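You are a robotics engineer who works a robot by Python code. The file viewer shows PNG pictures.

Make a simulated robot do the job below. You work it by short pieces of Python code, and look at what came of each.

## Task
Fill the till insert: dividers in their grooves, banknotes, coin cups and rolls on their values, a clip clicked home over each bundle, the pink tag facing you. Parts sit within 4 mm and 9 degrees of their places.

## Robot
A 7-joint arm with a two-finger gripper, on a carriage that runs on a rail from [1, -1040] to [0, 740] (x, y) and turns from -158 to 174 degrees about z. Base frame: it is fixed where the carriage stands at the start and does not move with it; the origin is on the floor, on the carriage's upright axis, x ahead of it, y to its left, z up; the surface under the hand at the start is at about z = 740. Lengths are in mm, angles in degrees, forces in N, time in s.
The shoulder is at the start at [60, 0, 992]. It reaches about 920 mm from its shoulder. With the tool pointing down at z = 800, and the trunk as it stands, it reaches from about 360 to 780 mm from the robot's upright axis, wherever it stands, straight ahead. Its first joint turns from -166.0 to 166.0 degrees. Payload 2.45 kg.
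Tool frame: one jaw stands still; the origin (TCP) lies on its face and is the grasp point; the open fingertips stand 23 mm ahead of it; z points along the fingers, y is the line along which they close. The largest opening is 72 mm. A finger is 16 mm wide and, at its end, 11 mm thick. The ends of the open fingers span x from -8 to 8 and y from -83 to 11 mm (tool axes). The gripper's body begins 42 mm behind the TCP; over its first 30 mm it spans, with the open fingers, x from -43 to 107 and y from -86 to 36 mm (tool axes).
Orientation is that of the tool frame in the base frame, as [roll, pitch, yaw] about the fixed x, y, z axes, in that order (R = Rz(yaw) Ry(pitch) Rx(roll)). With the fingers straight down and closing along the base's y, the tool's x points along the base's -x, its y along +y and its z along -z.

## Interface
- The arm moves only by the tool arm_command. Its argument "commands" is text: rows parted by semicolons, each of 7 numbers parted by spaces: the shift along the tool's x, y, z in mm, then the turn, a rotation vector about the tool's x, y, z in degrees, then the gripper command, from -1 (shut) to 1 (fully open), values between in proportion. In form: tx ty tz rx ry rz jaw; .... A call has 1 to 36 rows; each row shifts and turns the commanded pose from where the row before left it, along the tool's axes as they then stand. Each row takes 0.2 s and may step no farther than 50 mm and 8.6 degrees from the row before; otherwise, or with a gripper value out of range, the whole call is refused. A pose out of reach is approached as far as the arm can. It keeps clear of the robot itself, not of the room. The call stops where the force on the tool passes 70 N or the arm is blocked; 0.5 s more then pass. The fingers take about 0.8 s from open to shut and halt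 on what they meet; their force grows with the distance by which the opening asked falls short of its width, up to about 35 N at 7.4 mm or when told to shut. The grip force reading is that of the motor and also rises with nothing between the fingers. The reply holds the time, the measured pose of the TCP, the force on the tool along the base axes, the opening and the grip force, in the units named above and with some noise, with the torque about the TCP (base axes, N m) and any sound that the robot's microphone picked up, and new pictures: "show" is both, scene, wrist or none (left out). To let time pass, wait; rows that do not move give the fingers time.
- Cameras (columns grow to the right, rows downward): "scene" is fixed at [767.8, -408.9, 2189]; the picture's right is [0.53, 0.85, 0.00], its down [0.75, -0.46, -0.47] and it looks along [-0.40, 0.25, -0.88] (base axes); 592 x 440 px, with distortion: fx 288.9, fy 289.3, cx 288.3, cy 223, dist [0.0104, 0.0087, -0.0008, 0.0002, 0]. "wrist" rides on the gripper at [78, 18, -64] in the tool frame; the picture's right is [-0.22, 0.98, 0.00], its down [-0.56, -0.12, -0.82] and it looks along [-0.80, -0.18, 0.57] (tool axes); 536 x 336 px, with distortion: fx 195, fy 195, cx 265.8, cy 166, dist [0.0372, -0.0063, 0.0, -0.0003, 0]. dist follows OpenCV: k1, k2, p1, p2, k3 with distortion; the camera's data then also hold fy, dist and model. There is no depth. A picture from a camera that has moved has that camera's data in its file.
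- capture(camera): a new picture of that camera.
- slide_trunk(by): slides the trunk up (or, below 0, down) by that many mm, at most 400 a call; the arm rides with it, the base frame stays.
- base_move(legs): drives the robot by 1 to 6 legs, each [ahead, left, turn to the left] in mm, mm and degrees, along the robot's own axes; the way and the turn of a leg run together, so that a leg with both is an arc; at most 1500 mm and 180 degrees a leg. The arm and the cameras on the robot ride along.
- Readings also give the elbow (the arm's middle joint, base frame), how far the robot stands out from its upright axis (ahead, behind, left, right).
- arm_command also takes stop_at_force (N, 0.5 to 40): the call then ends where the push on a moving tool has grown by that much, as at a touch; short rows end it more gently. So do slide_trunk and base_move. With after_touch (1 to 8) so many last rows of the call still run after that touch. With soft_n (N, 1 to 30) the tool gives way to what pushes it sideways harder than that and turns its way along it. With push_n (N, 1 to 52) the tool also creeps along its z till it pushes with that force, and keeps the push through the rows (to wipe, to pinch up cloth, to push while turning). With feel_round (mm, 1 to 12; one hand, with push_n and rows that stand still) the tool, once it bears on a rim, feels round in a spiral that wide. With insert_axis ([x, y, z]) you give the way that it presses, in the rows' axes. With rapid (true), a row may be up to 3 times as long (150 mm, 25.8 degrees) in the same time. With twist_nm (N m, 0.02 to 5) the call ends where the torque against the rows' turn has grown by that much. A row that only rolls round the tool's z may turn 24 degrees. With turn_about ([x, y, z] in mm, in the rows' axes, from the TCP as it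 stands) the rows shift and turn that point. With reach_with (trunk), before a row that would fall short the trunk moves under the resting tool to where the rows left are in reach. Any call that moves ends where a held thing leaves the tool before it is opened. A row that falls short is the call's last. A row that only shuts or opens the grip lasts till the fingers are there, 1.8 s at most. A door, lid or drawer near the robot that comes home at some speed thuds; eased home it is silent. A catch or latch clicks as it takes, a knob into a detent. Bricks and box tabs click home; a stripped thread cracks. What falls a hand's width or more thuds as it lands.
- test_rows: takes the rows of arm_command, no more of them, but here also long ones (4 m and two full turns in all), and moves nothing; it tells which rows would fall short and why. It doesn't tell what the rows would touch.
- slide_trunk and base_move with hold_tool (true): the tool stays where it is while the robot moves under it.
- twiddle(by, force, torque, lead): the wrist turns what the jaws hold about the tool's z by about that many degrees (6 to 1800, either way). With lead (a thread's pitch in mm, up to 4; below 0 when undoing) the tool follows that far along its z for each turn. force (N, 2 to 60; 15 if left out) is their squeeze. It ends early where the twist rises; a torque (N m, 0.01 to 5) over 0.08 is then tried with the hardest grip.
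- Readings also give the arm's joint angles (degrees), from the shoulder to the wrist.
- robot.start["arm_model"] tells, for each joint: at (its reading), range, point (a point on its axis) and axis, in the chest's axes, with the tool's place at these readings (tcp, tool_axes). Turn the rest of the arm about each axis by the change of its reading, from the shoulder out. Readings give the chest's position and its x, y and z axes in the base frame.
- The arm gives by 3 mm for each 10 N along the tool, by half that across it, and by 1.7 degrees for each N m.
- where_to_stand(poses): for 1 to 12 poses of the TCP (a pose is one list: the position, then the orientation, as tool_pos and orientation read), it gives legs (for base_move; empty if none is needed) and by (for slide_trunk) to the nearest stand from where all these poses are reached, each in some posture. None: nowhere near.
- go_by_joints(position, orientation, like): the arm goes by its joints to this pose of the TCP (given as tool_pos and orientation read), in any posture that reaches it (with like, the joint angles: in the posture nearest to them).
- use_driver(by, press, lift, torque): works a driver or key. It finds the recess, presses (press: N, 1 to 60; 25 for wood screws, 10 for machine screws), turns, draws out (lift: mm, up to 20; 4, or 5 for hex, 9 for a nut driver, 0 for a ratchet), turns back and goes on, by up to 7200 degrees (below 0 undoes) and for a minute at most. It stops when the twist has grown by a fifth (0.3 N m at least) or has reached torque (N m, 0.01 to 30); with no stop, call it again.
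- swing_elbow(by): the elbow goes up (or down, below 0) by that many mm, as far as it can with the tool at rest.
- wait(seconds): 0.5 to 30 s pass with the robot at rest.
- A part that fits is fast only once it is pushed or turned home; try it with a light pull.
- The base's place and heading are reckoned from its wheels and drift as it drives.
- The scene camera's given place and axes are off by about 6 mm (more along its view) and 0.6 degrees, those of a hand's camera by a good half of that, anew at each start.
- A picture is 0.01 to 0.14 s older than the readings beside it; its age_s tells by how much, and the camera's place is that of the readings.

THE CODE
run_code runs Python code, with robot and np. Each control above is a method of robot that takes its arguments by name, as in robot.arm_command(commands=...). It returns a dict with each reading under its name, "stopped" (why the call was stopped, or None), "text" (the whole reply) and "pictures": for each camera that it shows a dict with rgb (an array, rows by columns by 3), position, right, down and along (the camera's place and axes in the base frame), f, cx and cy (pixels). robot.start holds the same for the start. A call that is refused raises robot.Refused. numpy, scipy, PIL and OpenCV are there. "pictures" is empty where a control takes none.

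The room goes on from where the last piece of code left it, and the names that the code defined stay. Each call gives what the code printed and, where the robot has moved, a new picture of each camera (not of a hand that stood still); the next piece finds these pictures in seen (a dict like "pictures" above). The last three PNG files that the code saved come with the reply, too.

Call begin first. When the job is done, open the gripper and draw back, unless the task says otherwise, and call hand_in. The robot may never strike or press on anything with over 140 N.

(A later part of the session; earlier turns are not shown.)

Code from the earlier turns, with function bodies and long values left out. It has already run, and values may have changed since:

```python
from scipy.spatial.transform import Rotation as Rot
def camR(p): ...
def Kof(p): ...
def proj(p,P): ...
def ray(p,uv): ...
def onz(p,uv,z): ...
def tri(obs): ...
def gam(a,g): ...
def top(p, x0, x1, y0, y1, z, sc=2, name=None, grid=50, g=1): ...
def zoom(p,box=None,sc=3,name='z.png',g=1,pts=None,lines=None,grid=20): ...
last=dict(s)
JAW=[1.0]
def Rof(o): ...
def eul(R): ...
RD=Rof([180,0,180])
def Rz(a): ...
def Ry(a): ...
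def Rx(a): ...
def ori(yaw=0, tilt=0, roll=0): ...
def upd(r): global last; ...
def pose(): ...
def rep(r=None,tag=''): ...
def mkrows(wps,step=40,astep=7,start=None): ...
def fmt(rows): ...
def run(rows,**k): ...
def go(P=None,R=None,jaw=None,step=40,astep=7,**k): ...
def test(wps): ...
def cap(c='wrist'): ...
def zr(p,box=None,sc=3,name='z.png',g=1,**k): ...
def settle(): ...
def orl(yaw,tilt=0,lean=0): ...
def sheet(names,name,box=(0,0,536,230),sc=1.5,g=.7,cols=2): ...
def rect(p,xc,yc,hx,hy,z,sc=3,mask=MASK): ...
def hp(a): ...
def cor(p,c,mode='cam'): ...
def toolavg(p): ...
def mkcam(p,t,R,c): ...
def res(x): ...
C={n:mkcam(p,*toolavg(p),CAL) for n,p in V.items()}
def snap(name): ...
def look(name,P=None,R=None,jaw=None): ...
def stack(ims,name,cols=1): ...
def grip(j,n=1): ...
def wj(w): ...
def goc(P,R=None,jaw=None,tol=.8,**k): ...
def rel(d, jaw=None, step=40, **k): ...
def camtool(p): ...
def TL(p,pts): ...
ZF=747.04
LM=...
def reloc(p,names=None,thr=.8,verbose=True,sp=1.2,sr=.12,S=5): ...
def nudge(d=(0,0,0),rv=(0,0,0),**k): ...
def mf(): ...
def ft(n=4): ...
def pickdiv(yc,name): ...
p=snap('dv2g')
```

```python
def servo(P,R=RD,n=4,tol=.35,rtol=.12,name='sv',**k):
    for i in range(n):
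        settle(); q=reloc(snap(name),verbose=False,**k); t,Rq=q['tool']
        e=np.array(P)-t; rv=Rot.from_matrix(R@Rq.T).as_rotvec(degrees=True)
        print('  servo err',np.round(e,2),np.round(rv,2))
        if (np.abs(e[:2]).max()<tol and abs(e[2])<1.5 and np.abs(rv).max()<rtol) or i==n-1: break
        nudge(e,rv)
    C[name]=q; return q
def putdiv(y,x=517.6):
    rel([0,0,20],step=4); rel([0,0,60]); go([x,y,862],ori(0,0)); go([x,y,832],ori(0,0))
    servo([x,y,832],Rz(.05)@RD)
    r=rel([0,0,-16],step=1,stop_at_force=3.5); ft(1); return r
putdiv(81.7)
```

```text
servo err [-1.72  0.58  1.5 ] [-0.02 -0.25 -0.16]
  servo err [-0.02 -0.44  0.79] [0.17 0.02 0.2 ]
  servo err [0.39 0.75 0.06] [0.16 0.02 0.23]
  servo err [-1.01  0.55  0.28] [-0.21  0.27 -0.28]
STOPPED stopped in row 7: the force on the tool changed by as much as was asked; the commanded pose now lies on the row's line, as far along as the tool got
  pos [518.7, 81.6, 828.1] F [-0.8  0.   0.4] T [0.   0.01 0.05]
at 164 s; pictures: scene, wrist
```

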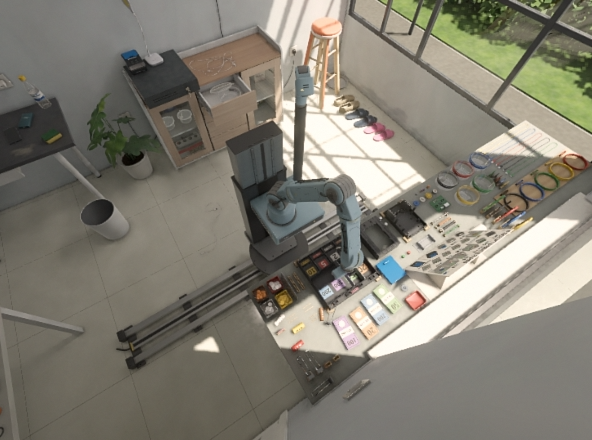

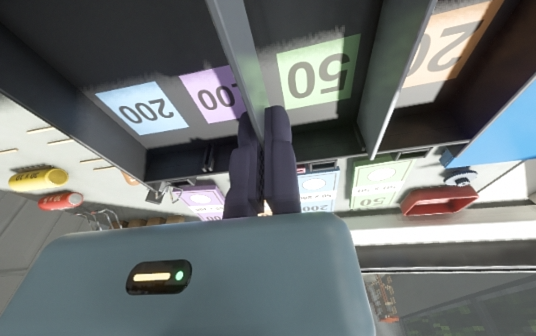

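```python
p=reloc(snap('sv'))
for i in range(4):
    nudge((0,0,-.8)); F,T=ft(2)
    if F[2]>2: break
p=reloc(snap('sv'))
```

```text
reloc [('50', 0.92, [-0.0, -0.1]), ('100', 0.89, [0.1, 0.1]), ('200', 0.99, [0.0, 0.1])] 
  d [ 0.66  0.75  0.05 -0.01 -0.01  0.04] tool [518.72  81.67 827.74] rot [ 0.19 -0.28  0.27]
  pos [518.7, 81.6, 828.2] F [-0.7 -0.3  0.4] T [ 0.02  -0.005  0.02 ]
  pos [518.5, 81.6, 827.8] F [-1.2 -0.   1.4] T [ 0.03  -0.085  0.025]
  pos [518.2, 81.3, 828.6] F [-2.3  0.1  3.5] T [-0.005 -0.215 -0.015]
reloc [('100', 0.89, [0.0, -0.0]), ('200', 0.99, [0.0, 0.0])] 
  d [-0.05  0.18 -0.1  -0.    0.    0.  ] tool [517.82  81.73 827.01] rot [ 0.29 -0.59  0.25]
at 168 s; pictures: scene, wrist
```

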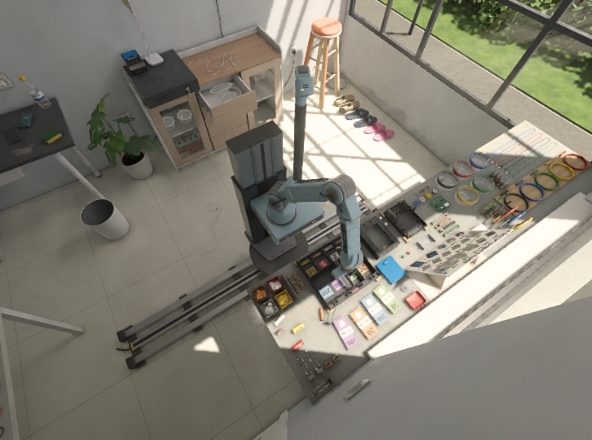

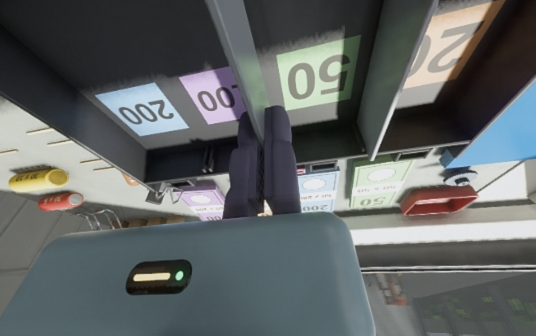

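```python
nudge((-1.3,0,4),(0,.15,-.1)); settle(); p=reloc(snap('sv'))
r=rel([0,0,-16],step=1,stop_at_force=3.5); ft(1); p=reloc(snap('sv'))
```

```text
reloc [('100', 0.88, [-0.0, -0.0]), ('200', 0.99, [0.0, 0.0])] 
  d [ 0.08 -0.22 -0.02 -0.   -0.    0.  ] tool [517.39  81.17 830.29] rot [0.16 0.14 0.3 ]
STOPPED stopped in row 6: the force on the tool changed by as much as was asked; the commanded pose now lies on the row's line, as far along as the tool got
  pos [518.6, 81.5, 827.1] F [ 0.2  0.4 -0.3] T [ 0.    0.02 -0.02]
reloc [('100', 0.9, [0.0, -0.0]), ('200', 0.99, [-0.0, 0.0])] 
  d [-0.09  0.32 -0.03  0.    0.    0.  ] tool [517.99  81.74 826.95] rot [0.1  0.1  0.27]
at 171 s; pictures: scene, wrist
```

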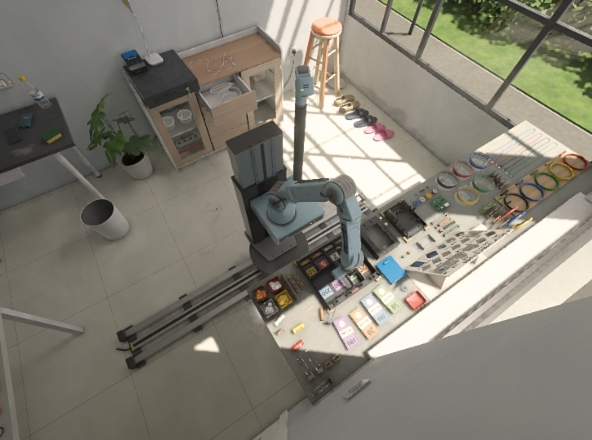

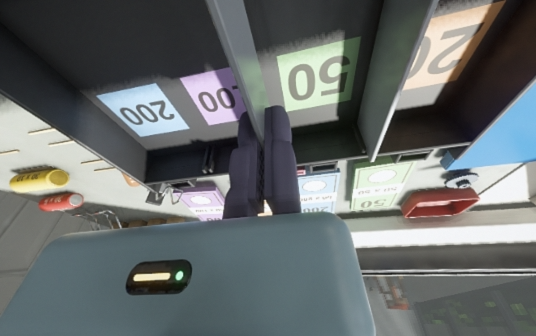

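```python
for i in range(5):
    nudge((0,0,-.8)); F,T=ft(2)
    if F[2]>1.8: break
p=reloc(snap('sv'))
```

```text
pos [517.9, 81.7, 827.0] F [ 0.  -0.1 -0.2] T [ 0.015 -0.03   0.015]
  pos [517.0, 82.1, 825.5] F [ 0.1  0.2 -0.2] T [ 0.005 -0.005  0.005]
  pos [517.0, 82.1, 825.5] F [-0.   0.3 -0.4] T [ 0.005 -0.01  -0.005]
  pos [518.0, 81.3, 825.5] F [ 0.1 -0.  -0.3] T [ 0.015 -0.025  0.025]
  pos [517.0, 81.1, 824.2] F [-0.1  0.3  0.1] T [0.005 0.    0.02 ]
reloc [('100', 0.9, [-0.1, 0.0]), ('200', 0.99, [0.1, 0.0])] 
  d [ 0.67 -0.38  0.1  -0.   -0.01  0.01] tool [517.28  81.05 823.07] rot [0.16 0.12 0.27]
at 178 s; pictures: scene, wrist
```

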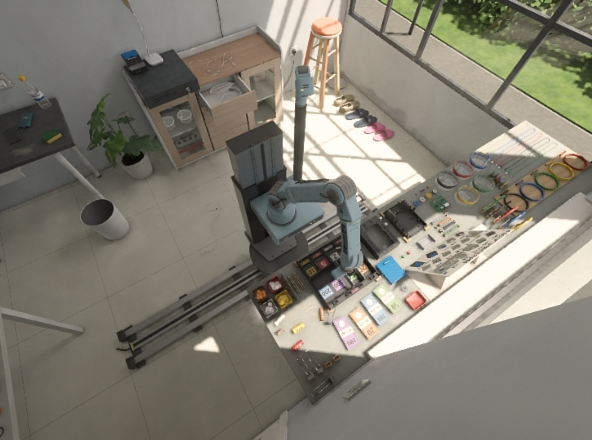

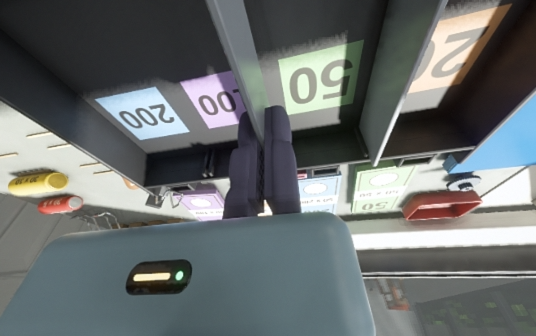

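```python
rel([0,0,-38],step=2,stop_at_force=6); ft(1); p=reloc(snap('sv'))
if p['tool'][0][2]<793.5:
    grip(wj(12)); rel([0,2.5,0]); rel([0,0,70])
    p=pickdiv(-176.5,'dv3a')
    stack([top(p,360,440,-205,-140,783.5,8,None,5,.7),top(p,360,440,-205,-140,750,8,None,5,.7)],'a.png',2)
```

```text
STOPPED stopped in row 18: the force on the tool changed by as much as was asked; the commanded pose now lies on the row's line, as far along as the tool got
  pos [517.4, 83.1, 792.5] F [ 0.4 -0.3  0.2] T [-0.01  0.02 -0.05]
reloc [('100', 0.85, [-0.1, -0.1]), ('200', 0.99, [0.1, 0.1])] 
  d [ 0.69 -0.37 -0.36 -0.01 -0.    0.04] tool [517.24  81.54 791.83] rot [0.08 0.38 0.14]
[ 415.4 -174.8  783.5]
at 190 s; pictures: scene, wrist, a.png
```

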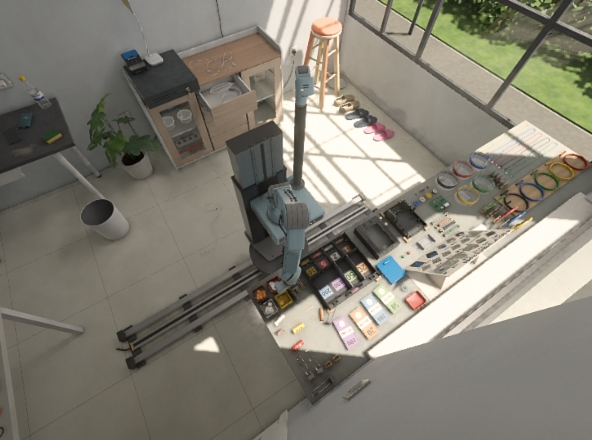

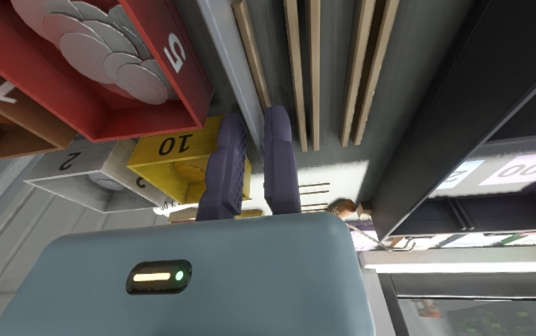

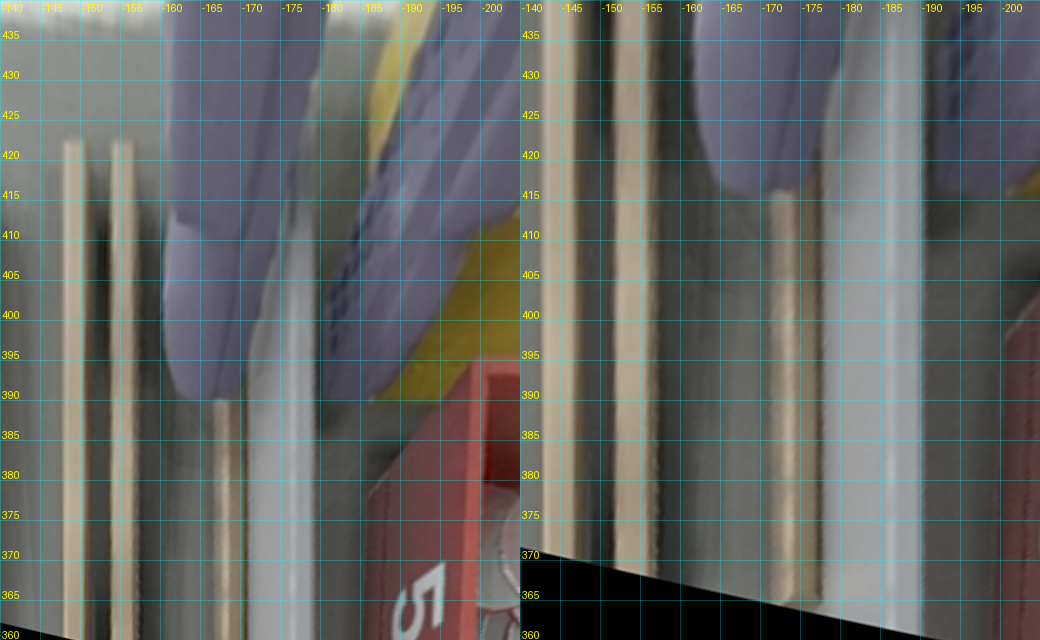

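```python
rel([0,-2.5,0]); grip(-1); ft(1); p=snap('dv3g'); print(np.round(p['tool'][0],1))
stack([top(C[n],355,475,-185,-130,750,6,None,5,.7) for n in ('dv2g','dv3g','d3')],'a.png',3)
rel([0,0,20],step=4); rel([0,0,60]); go([517.5,5.2,862],ori(0,0)); go([517.5,5.2,834],ori(0,0)); settle(); p=reloc(snap('sv'))
```

```text
pos [416.9, -178.4, 784.2] F [ 0.3 -3.  -0.2] T [-0.09 -0.01 -0.06]
[ 416.8 -178.3  783.6]
reloc [('200', 0.83, [-0.1, 0.2]), ('pk', 0.83, [0.1, -0.3])] 
  d [-0.1  -0.45  0.1  -0.08  0.02  0.08] tool [515.92   6.02 832.32] rot [-0.   -0.09 -0.22]
at 197 s; pictures: scene, wrist, a.png
```

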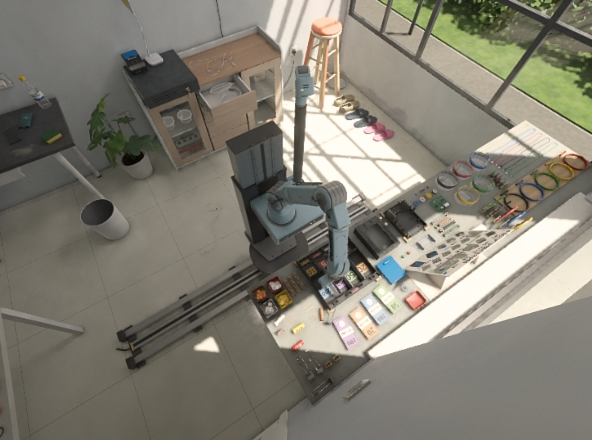

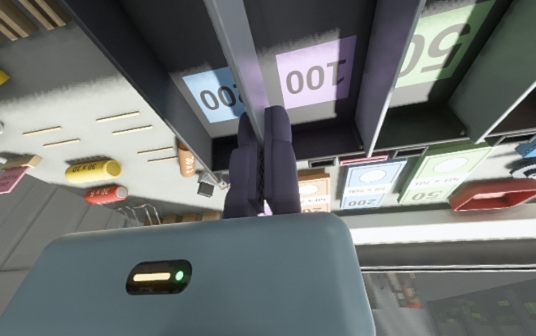

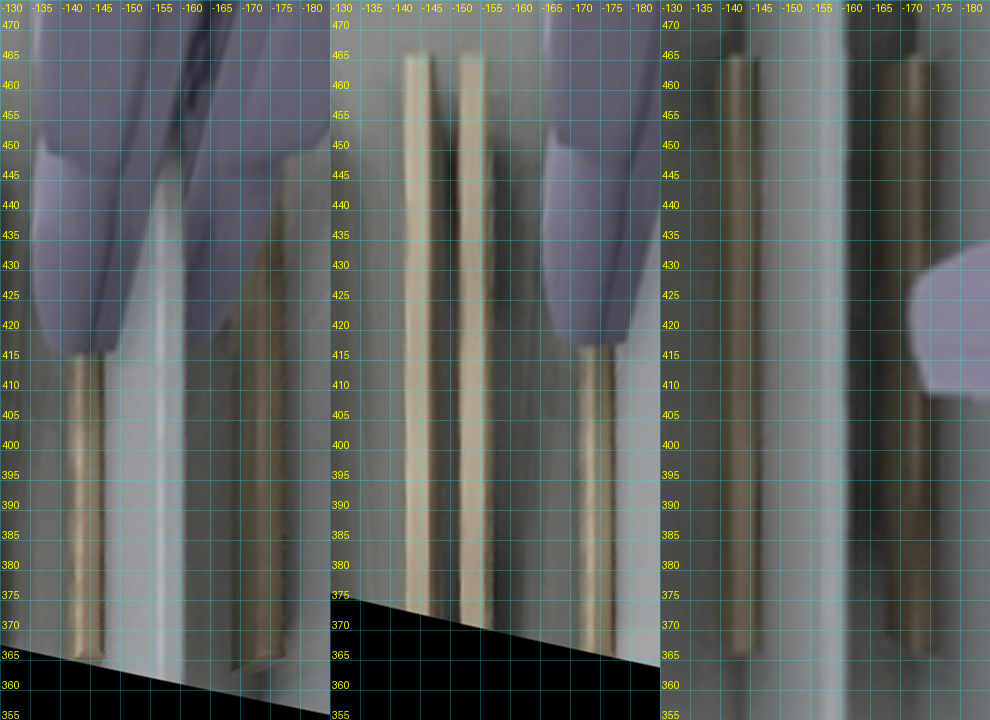

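```python
LM['100b']=('t4',538.7,45,ZF,16,12); LM['200b']=('t4',538.5,-48,ZF,16,12)
nudge((2.2,-.9,-2),(0,.1,.35)); settle(); p=reloc(snap('sv'))
for i in range(9):
    nudge((0,0,-1)); F,T=ft(1)
    if F[2]>1.8: break
p=reloc(snap('sv'))
```

```text
reloc [('100', 0.92, [-0.1, 0.1]), ('200', 0.82, [0.1, 0.0]), ('pk', 0.83, [0.2, -0.6]), ('100b', 0.92, [-0.1, 0.1]), ('200b', 0.96, [-0.1, 0.0])] 
  d [ 0.38  0.04 -0.98 -0.06  0.01  0.1 ] tool [518.61   4.19 830.46] rot [ 0.05 -0.11  0.29]
  pos [519.1, 4.1, 830.7] F [ 0.2  0.  -0.6] T [ 0.   -0.03  0.01]
  pos [518.2, 2.8, 829.1] F [-0.1  0.3 -0.5] T [-0.01  0.   -0.02]
  pos [518.9, 4.5, 828.4] F [ 0.1 -0.  -0.1] T [ 0.01 -0.02 -0.03]
  pos [518.5, 2.9, 827.0] F [ 0.   0.6 -0.1] T [ 0.   -0.02  0.01]
  pos [518.7, 2.9, 826.5] F [1.3 0.4 1.4] T [-0.01  0.09 -0.02]
  pos [518.6, 3.0, 826.9] F [ 1.5 -0.2  2.7] T [ 0.01  0.15 -0.01]
reloc [('200', 0.84, [0.1, 0.0]), ('100b', 0.91, [-0.1, -0.0]), ('200b', 0.96, [-0.0, 0.0])] 
  d [ 0.65  0.3  -0.47 -0.01 -0.01  0.02] tool [518.58   3.28 825.3 ] rot [0.08 0.14 0.23]
at 203 s; pictures: scene, wrist
```

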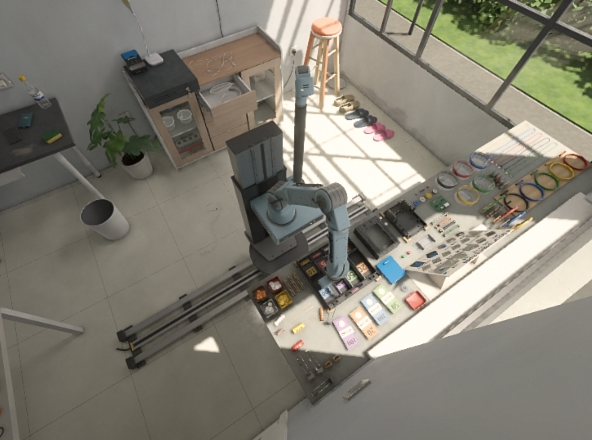

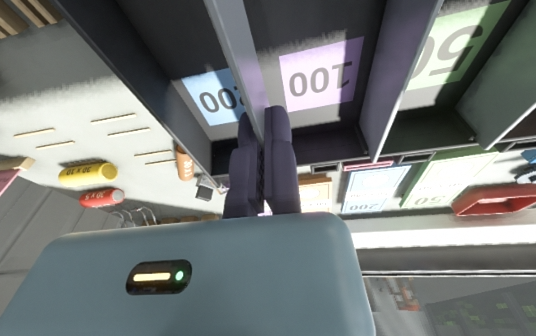

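```python
nudge((0,1.6,3)); settle(); p=reloc(snap('sv'))
for i in range(9):
    nudge((0,0,-1)); F,T=ft(1)
    if F[2]>1.8: break
p=reloc(snap('sv'))
```

```text
reloc [('200', 0.85, [0.0, 0.0]), ('pk', 0.82, [0.2, -0.4]), ('100b', 0.91, [-0.1, 0.2]), ('200b', 0.97, [-0.1, 0.0])] 
  d [ 0.9   0.08 -0.24 -0.05  0.    0.08] tool [518.17   4.7  827.22] rot [ 0.05 -0.01  0.33]
  pos [517.7, 4.4, 827.7] F [ 0.1 -0.3 -0.6] T [0.04 0.02 0.02]
  pos [518.8, 4.6, 826.7] F [0.8 0.2 1.2] T [-0.01  0.04 -0.03]
  pos [519.0, 4.5, 826.4] F [ 1.6 -0.2  2.3] T [0.02 0.16 0.05]
reloc [('200', 0.88, [0.0, 0.0]), ('100b', 0.92, [-0.0, -0.0]), ('200b', 0.98, [-0.0, 0.0])] 
  d [ 0.12 -0.07 -0.03 -0.   -0.    0.  ] tool [518.77   4.62 825.14] rot [0.04 0.19 0.25]
at 207 s; pictures: scene, wrist
```

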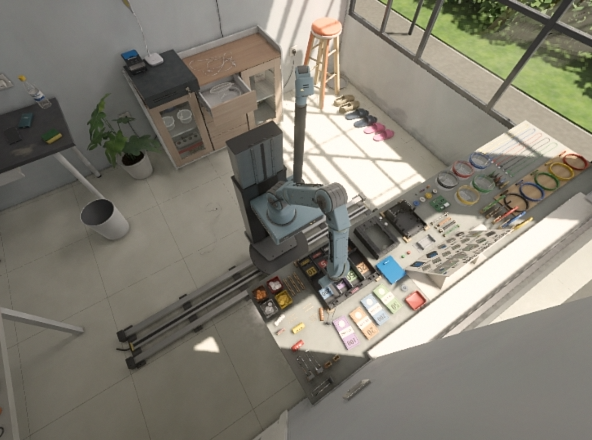

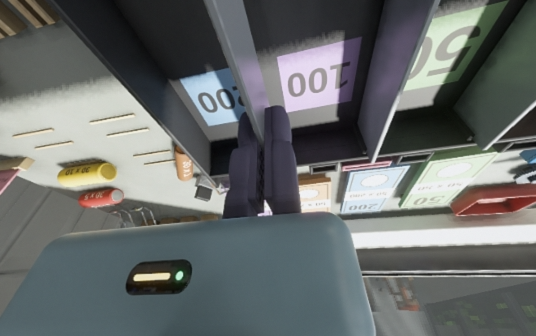

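```python
for d in [(0,.6,0),(0,.6,0),(.6,0,0),(.6,0,0)]:
    nudge(d); F,T=ft(2)
    if F[2]<.7: break
p=reloc(snap('sv'))
```

```text
pos [518.9, 6.0, 825.8] F [ 2.3 -1.   3.1] T [-0.055  0.09   0.035]
  pos [518.9, 6.1, 825.8] F [ 2.5 -0.8  2.8] T [-0.035  0.075  0.025]
  pos [519.0, 6.5, 825.8] F [ 2.  -1.9  2.9] T [-0.085  0.045  0.02 ]
  pos [520.6, 7.5, 826.1] F [-0.2 -1.3  0.8] T [-0.075  0.    -0.045]
reloc [('200', 0.9, [-0.1, 0.0]), ('pk', 0.8, [0.3, -0.4]), ('100b', 0.9, [-0.1, 0.2]), ('200b', 0.98, [-0.0, -0.0])] 
  d [-0.93 -0.45 -0.12 -0.06  0.02  0.07] tool [519.23   6.35 825.4 ] rot [-0.12 -0.1   0.26]
at 213 s; pictures: scene, wrist
```

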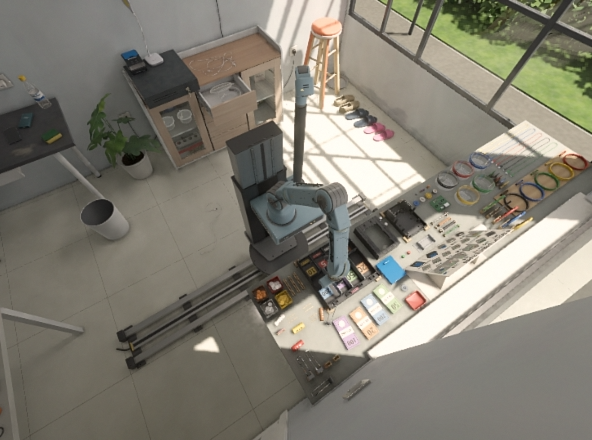

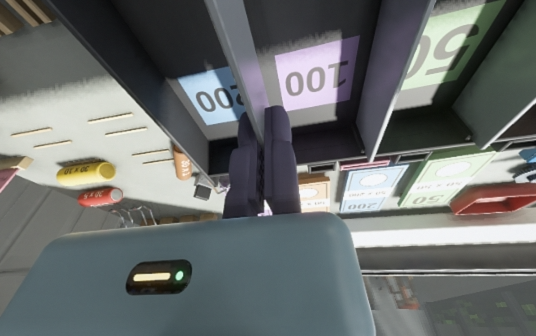

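```python
nudge((0,-.8,-.5)); ft(2)
for i in range(6):
    nudge((0,0,-1)); F,T=ft(1)
    if F[2]>2.5: break
p=reloc(snap('sv'))
```

```text
pos [520.7, 6.9, 825.4] F [ 0.2 -1.5  1.9] T [-0.02  -0.04  -0.035]
  pos [519.9, 5.5, 826.2] F [ 0.6 -1.7  2.3] T [-0.08 -0.04 -0.03]
  pos [520.3, 3.9, 823.0] F [ 0.4 -2.1  0.2] T [-0.07 -0.03 -0.03]
  pos [520.3, 4.1, 823.0] F [ 1.6 -3.8  0.1] T [-0.17  0.   -0.03]
  pos [518.7, 4.4, 821.2] F [ 0.9 -4.   0.9] T [-0.17 -0.03 -0.06]
  pos [518.3, 5.7, 821.7] F [ 2.6 -2.8  0.9] T [-0.09 -0.07 -0.06]
  pos [519.7, 5.4, 820.2] F [ 1.1 -3.8  1.2] T [-0.14  0.02 -0.02]
reloc [('200', 0.87, [-0.1, 0.0]), ('pk', 0.81, [0.2, -0.5]), ('100b', 0.9, [-0.1, 0.2]), ('200b', 0.99, [-0.0, -0.0])] 
  d [ 0.1  -0.11 -0.42 -0.06  0.02  0.07] tool [519.07   4.82 819.06] rot [-0.26 -0.07  0.22]
at 220 s; pictures: scene, wrist
```

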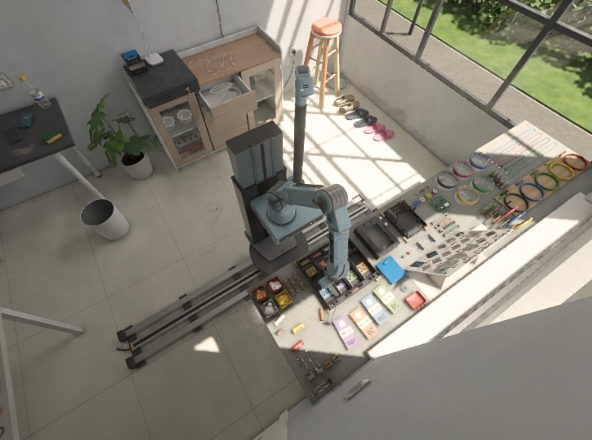

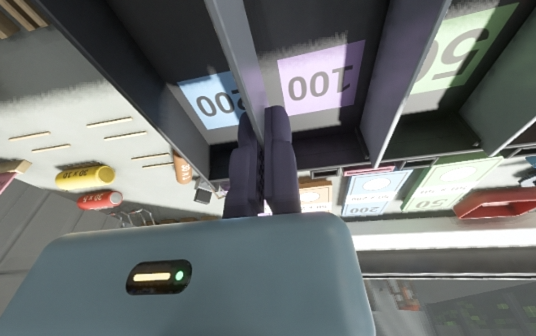

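```python
nudge((.2,-1.2,-1)); ft(1)
rel([0,0,-34],step=2,stop_at_force=7); ft(1); p=reloc(snap('sv'))
if p['tool'][0][2]<793:
    grip(wj(12)); rel([0,2.5,0]); rel([0,0,70]); p=look('dvdone',[480,60,880],ori(0,25),jaw=1)
    zoom(p,(100,0,536,230),3.3,'a.png',g=.7)
```

```text
pos [518.6, 4.7, 819.6] F [ 0.5 -1.1  0.2] T [-0.03 -0.02 -0.01]
STOPPED stopped in row 15: the force on the tool changed by as much as was asked; the commanded pose now lies on the row's line, as far along as the tool got
  pos [520.0, 3.7, 792.0] F [ 0.  -0.3  0.4] T [ 0.01 -0.01 -0.01]
reloc [('200', 0.81, [-0.0, -0.1]), ('100b', 0.91, [0.0, 0.1]), ('200b', 0.92, [0.0, -0.0])] 
  d [-0.15  0.07 -0.4   0.03  0.   -0.03] tool [519.7    4.29 791.01] rot [ 0.04 -0.1   0.22]
dvdone t 228.7 pos [478.9, 59.7, 880.1] ori [-179.9, -25.1, -179.9] F [-0.7, -0.1, -0.7] T [0.04, -0.02, -0.01] w 72.2 gf 0.0 stop None
   >> mean force: [-0.42, 0.05, 0.29]
   >> joints allow a turn about the tool's z of: [310.0, -190.0]
at 229 s; pictures: scene, wrist, a.png
```

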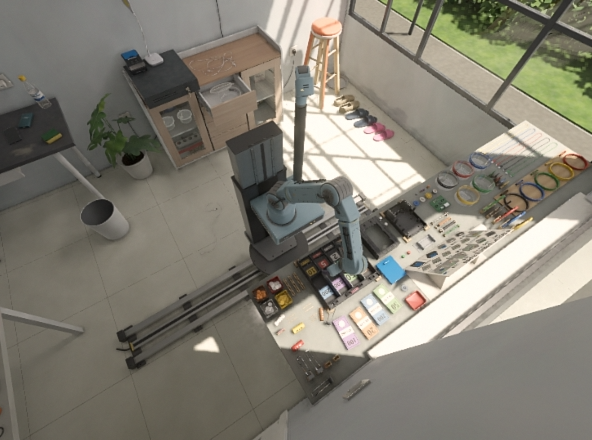

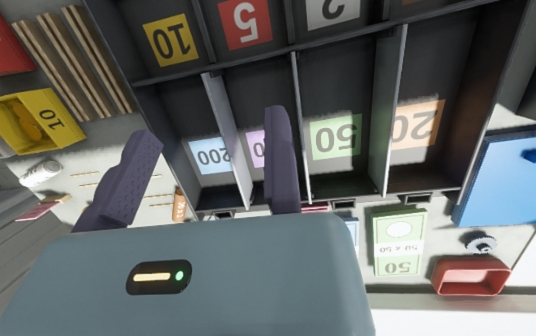

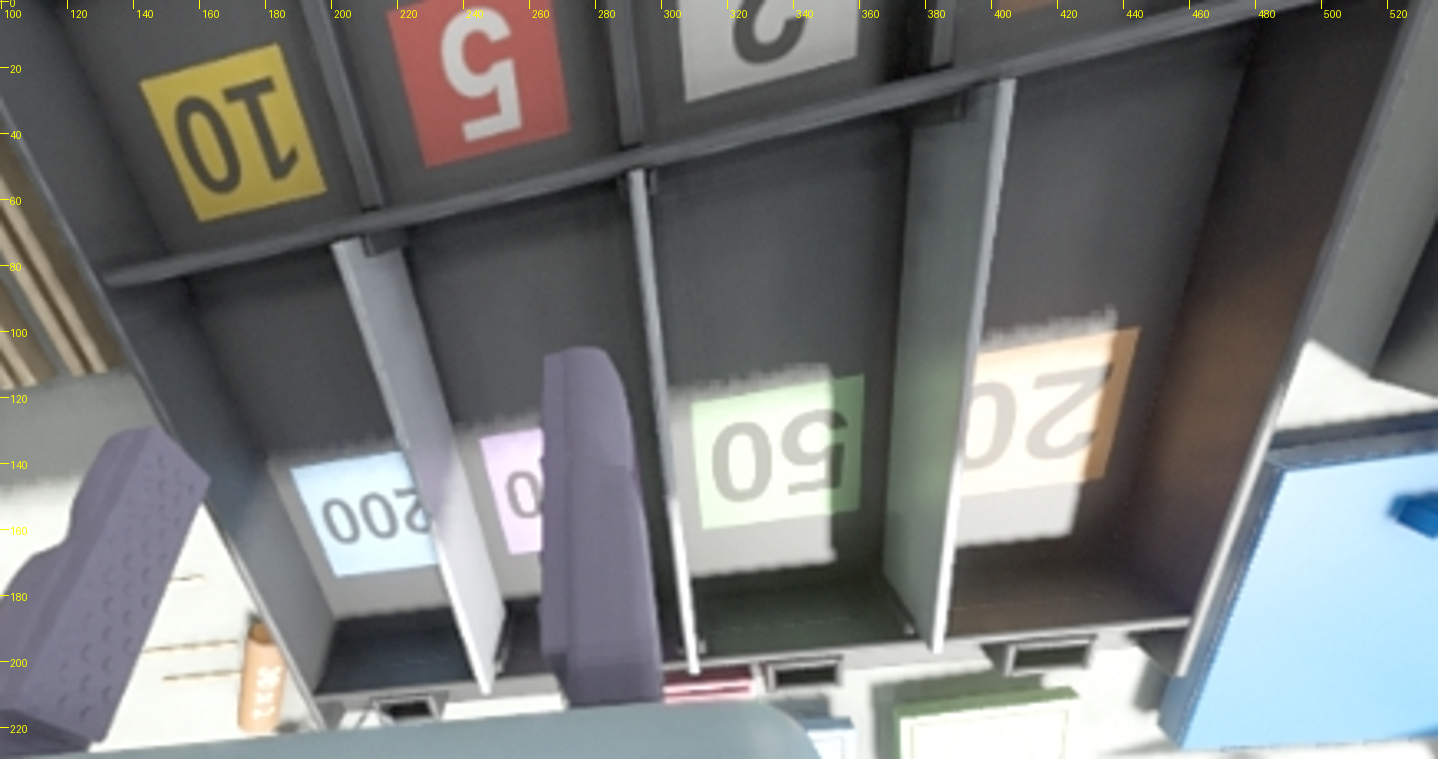

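```python
look('n1',[690,150,850],ori(0,12))
look('n2',[700,-10,850],ori(0,12))
stack([top(C[n],645,835,-130,250,756.5,4,None,10,1.2) for n in ['n1','n2']],'a.png',1)
```

```text
n1 t 230.8 pos [689.5, 149.6, 850.2] ori [179.8, -12.3, 179.8] F [0.1, 0.3, -0.5] T [0.01, -0.02, -0.01] w 72.2 gf 0.1 stop None
   >> mean force: [0.34, -0.36, -0.03]
   >> joints allow a turn about the tool's z of: [260.0, -170.0]
n2 t 232.5 pos [698.7, -7.8, 850.6] ori [-179.9, -11.8, 179.8] F [0.3, -0.6, -0.3] T [0.02, -0.01, 0.01] w 72.2 gf 0.0 stop None
   >> mean force: [-0.22, 0.11, 0.18]
   >> joints allow a turn about the tool's z of: [280.0, -160.0]
at 233 s; pictures: scene, wrist, a.png
```

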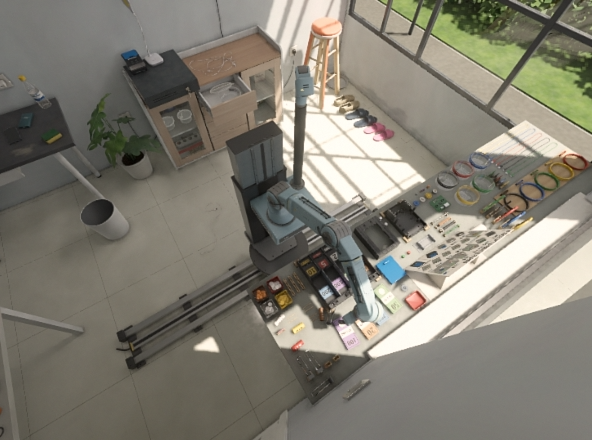

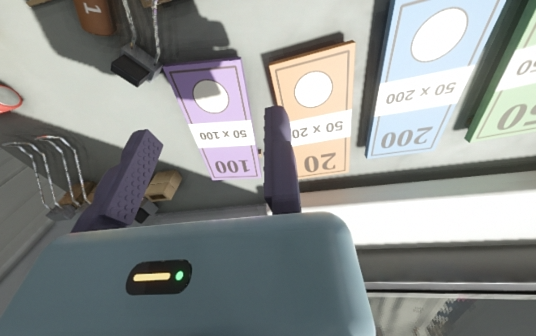

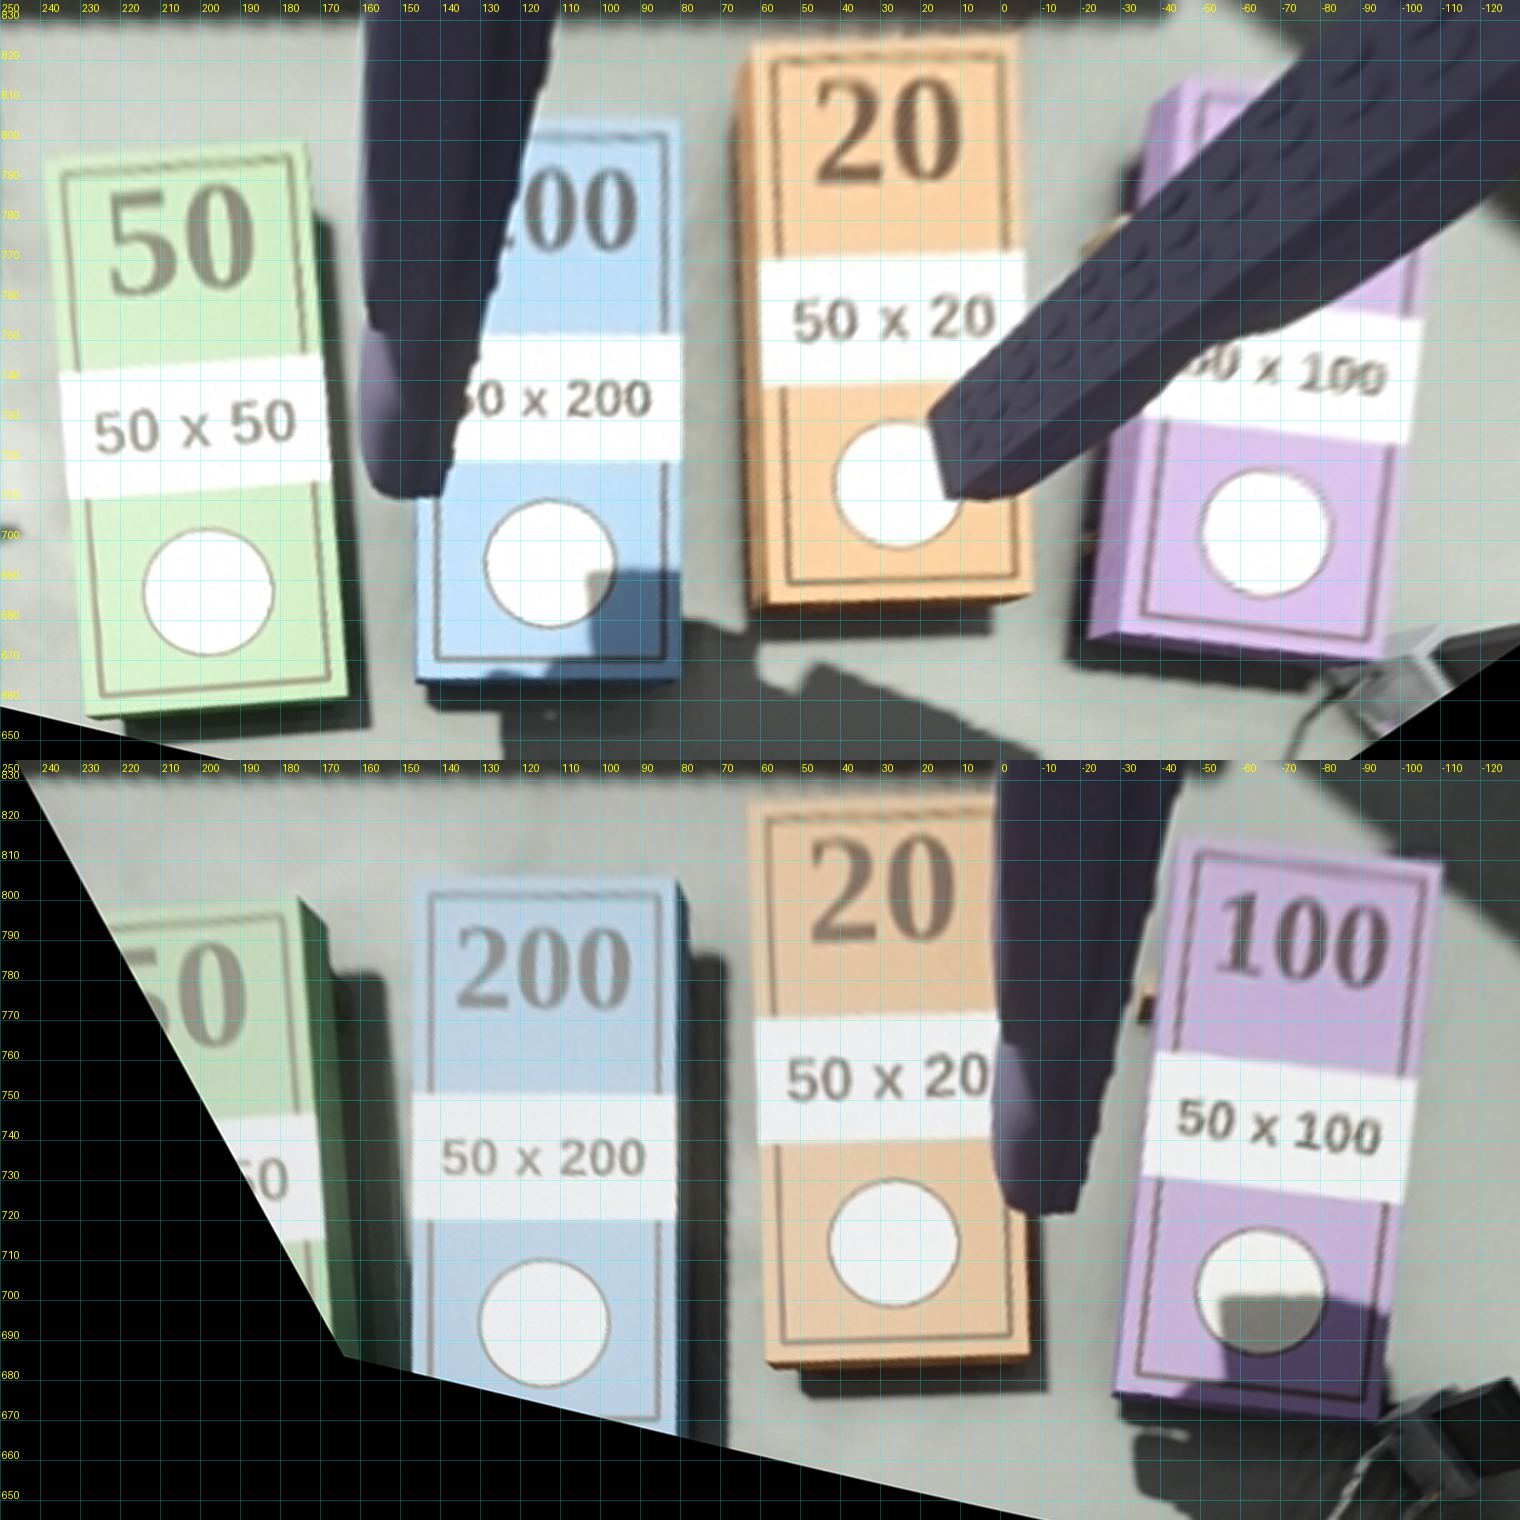

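```python
look('n3',[650,60,815],ori(0,-15))
zoom(C['n3'],(100,0,536,200),3.5,'a.png',g=.8)
zoom(C['n1'],(0,60,200,200),6,'b.png',g=.8)
```

```text
n3 t 234.3 pos [650.9, 58.7, 815.0] ori [179.8, 15.1, -179.7] F [-0.2, 0.2, 0.6] T [0.03, 0.01, -0.02] w 72.2 gf 0.0 stop None
   >> mean force: [0.03, 0.31, -0.19]
   >> joints allow a turn about the tool's z of: [240.0, -210.0]
at 234 s; pictures: scene, wrist, a.png, b.png
```

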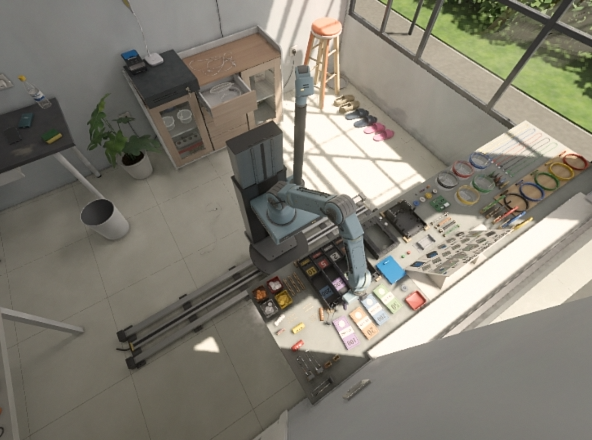

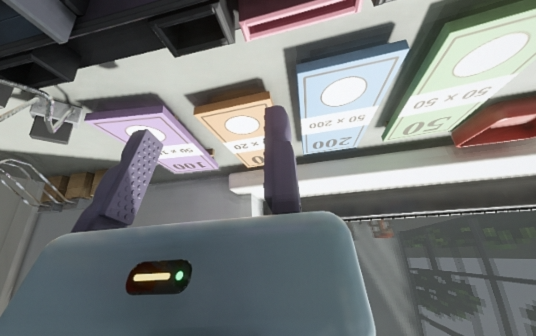

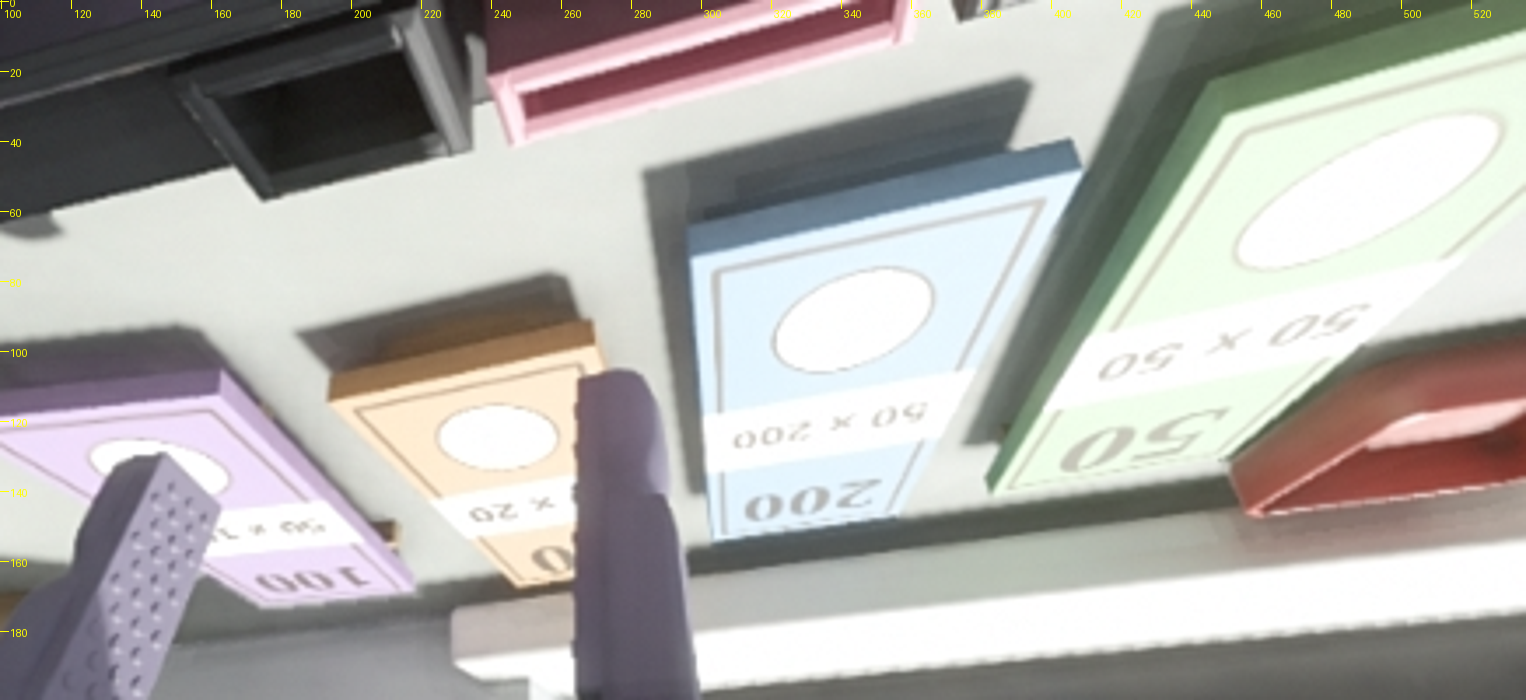

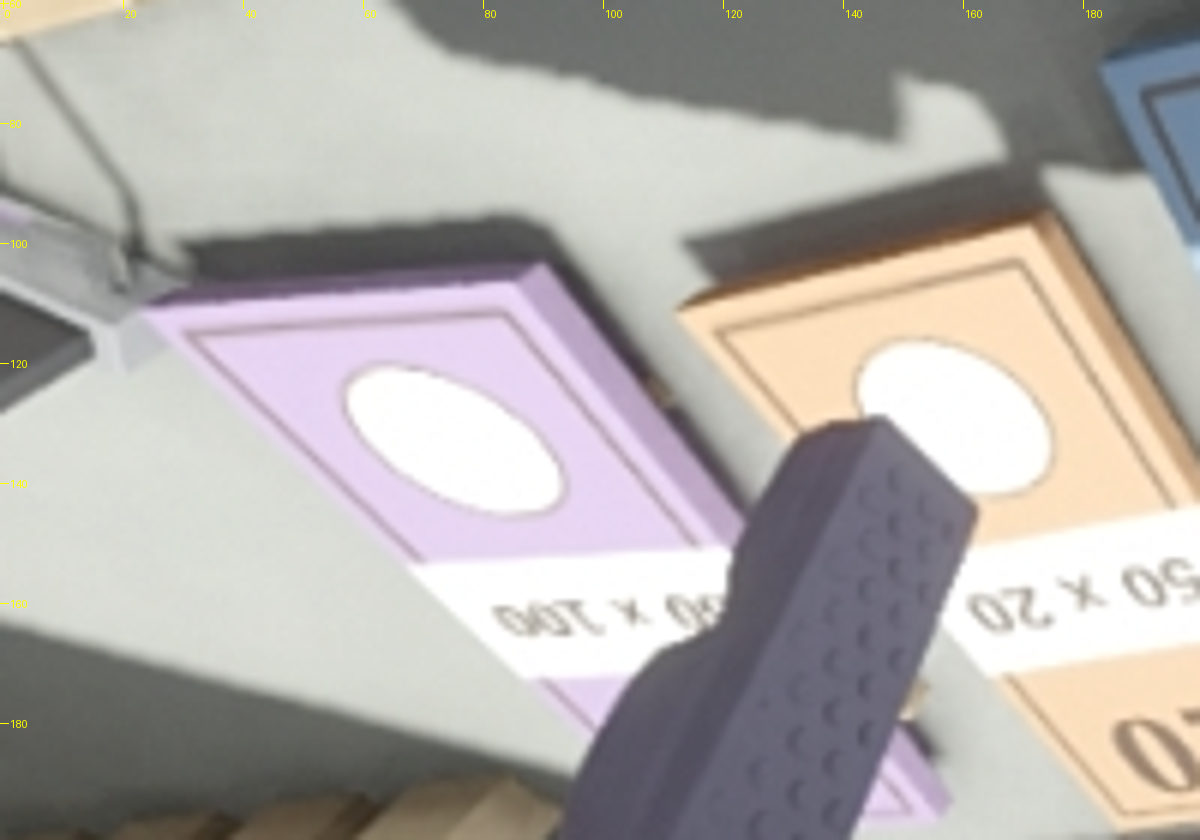

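```python
def onx(p,uv,x):
    d=ray(p,uv); return p['position']+d*(x-p['position'][0])/d[0]
def ony(p,uv,y):
    d=ray(p,uv); return p['position']+d*(y-p['position'][1])/d[1]
p=C['n3']
for uv in [(297,72),(296,64),(408,47.5),(405.5,39.5)]: print(np.round(onx(p,uv,665.7),1))
for uv in [(194,114),(193.5,106)]: print(np.round(onx(p,uv,686.5),1))
print(np.round(onz(p,(213,150),740),1),np.round(onz(p,(213,155),748),1),np.round(onz(p,(178,117),740),1))
print(test([([672,233,850],ori(4,0)),([672,233,768],ori(4,0))]))
print(test([([700,63,850],ori(1,0)),([700,63,768],ori(1,0))]))
print(test([([460,230,850],ori(0,0)),([460,230,815],ori(0,20))]))
```

```text
[665.7  80.6 754.2]
[665.7  80.7 747.3]
[665.7 146.4 754.5]
[665.7 146.8 748. ]
[686.5  -7.2 755.3]
[686.5  -8.2 747. ]
[785.5 -39.4 740. ] [784.5 -38.6 748. ] [705.6 -36.8 740. ]
every row is in reach
every row is in reach
every row is in reach
at 234 s; pictures: scene, wrist
```

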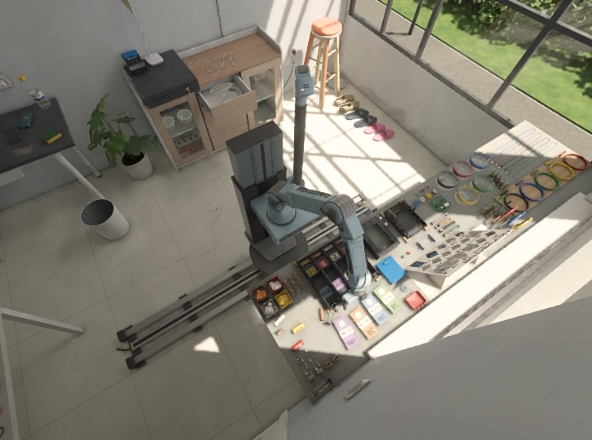

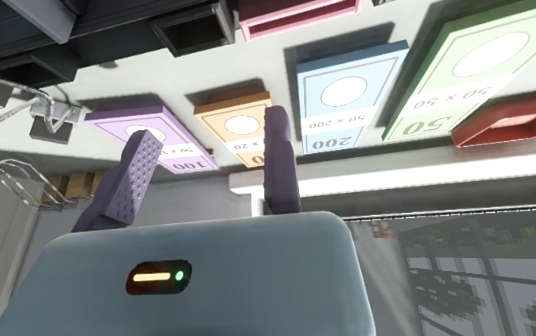

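```python
def pre_bundle(nl,yaw,s0=14,name='b'):
    Q=Rz(yaw); P=np.array([nl[0],nl[1],0])+Q@np.array([s0,2.3,0])
    go([P[0],P[1],850],ori(yaw,0),jaw=1); go([P[0],P[1],790],ori(yaw,0)); settle(); p=snap(name)
    t,R=p['tool']; print('target',np.round(P,1),'tool',np.round(t,1))
    return p,P
def tooltop(p,x0,x1,y0,y1,z,sc=4,name=None,grid=10,g=1):
    # rectify in the tool frame; axes shown: X=-tool x (ahead), Y=tool y, plane tool z=z
    t,R=p['tool']; M=RD@R.T
    q=dict(p); q['position']=M@(p['position']-t)
    for k in('right','down','along'): q[k]=M@p[k]
    return top(q,x0,x1,y0,y1,-z,sc,name,grid,g)
p,P=pre_bundle((656.2,229.2),4.2)
t=p['tool'][0]; tooltop(p,-40,140,-100,30,t[2]-755,5,'a.png')
```

```text
target [670.  232.5   0. ] tool [669.6 232.8 786.5]
at 237 s; pictures: scene, wrist, a.png
```

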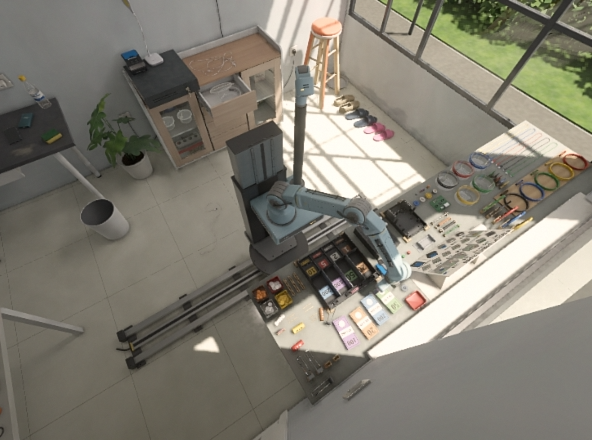

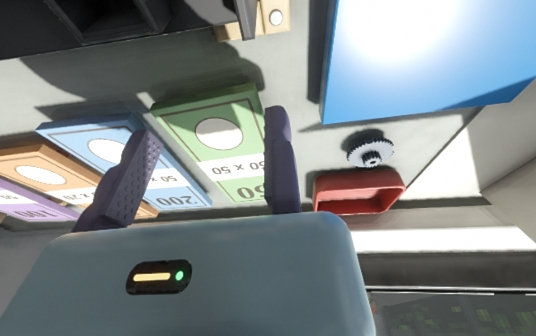

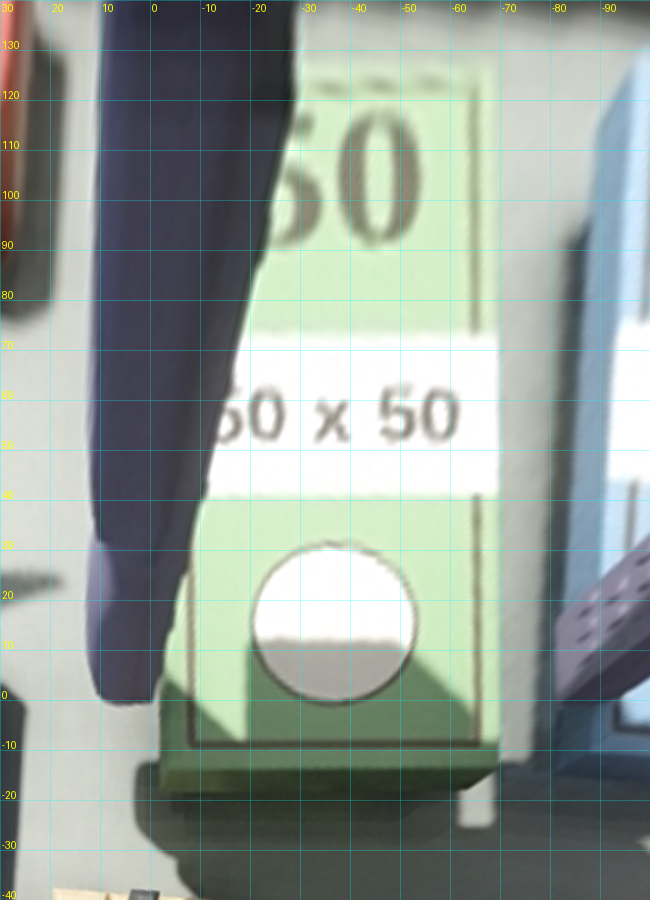

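```python
def trel(d,jaw=None,step=40,**k):
    d=np.array(d,float); n=max(1,int(np.ceil(np.linalg.norm(d)/step)))
    return run([list(d/n)+[0,0,0,JAW[0] if jaw is None else jaw]]*n,**k)
def grab_bundle(dy,dz,name):
    r=trel([0,dy,0]); r=trel([0,0,dz],step=3,stop_at_force=4)
    if r['stopped']: return None
    trel([0,-2.2,0]); grip(wj(63)); grip(-1); ft(1); p=snap(name+'g'); zg=p['tool'][0][2]; print('grip z',zg,'w',last['gripper_width'])
    rel([0,0,12],step=4); rel([0,0,70]); settle(); rep(); p2=snap(name+'h')
    stack([tooltop(q,-30,140,-90,20,zg-755,5) for q in (p,p2)],'a.png',2); return zg
zg=grab_bundle(-1.2,18.5,'b50')
```

```text
pos [669.7, 228.7, 770.4] F [-0.1  0.   0. ] T [-0.01  0.   -0.05]
grip z 769.6107728708356 w 64.8
 t 244.1 pos [670.5, 228.3, 853.8] ori [-179.9, 0.2, -175.5] F [0.2, -0.4, -0.1] T [0.0, 0.01, 0.04] w 64.8 gf 34.0 stop None
   >> mean force: [0.04, 0.09, -0.25]
   >> joints allow a turn about the tool's z of: [260.0, -190.0]
at 244 s; pictures: scene, wrist, a.png
```

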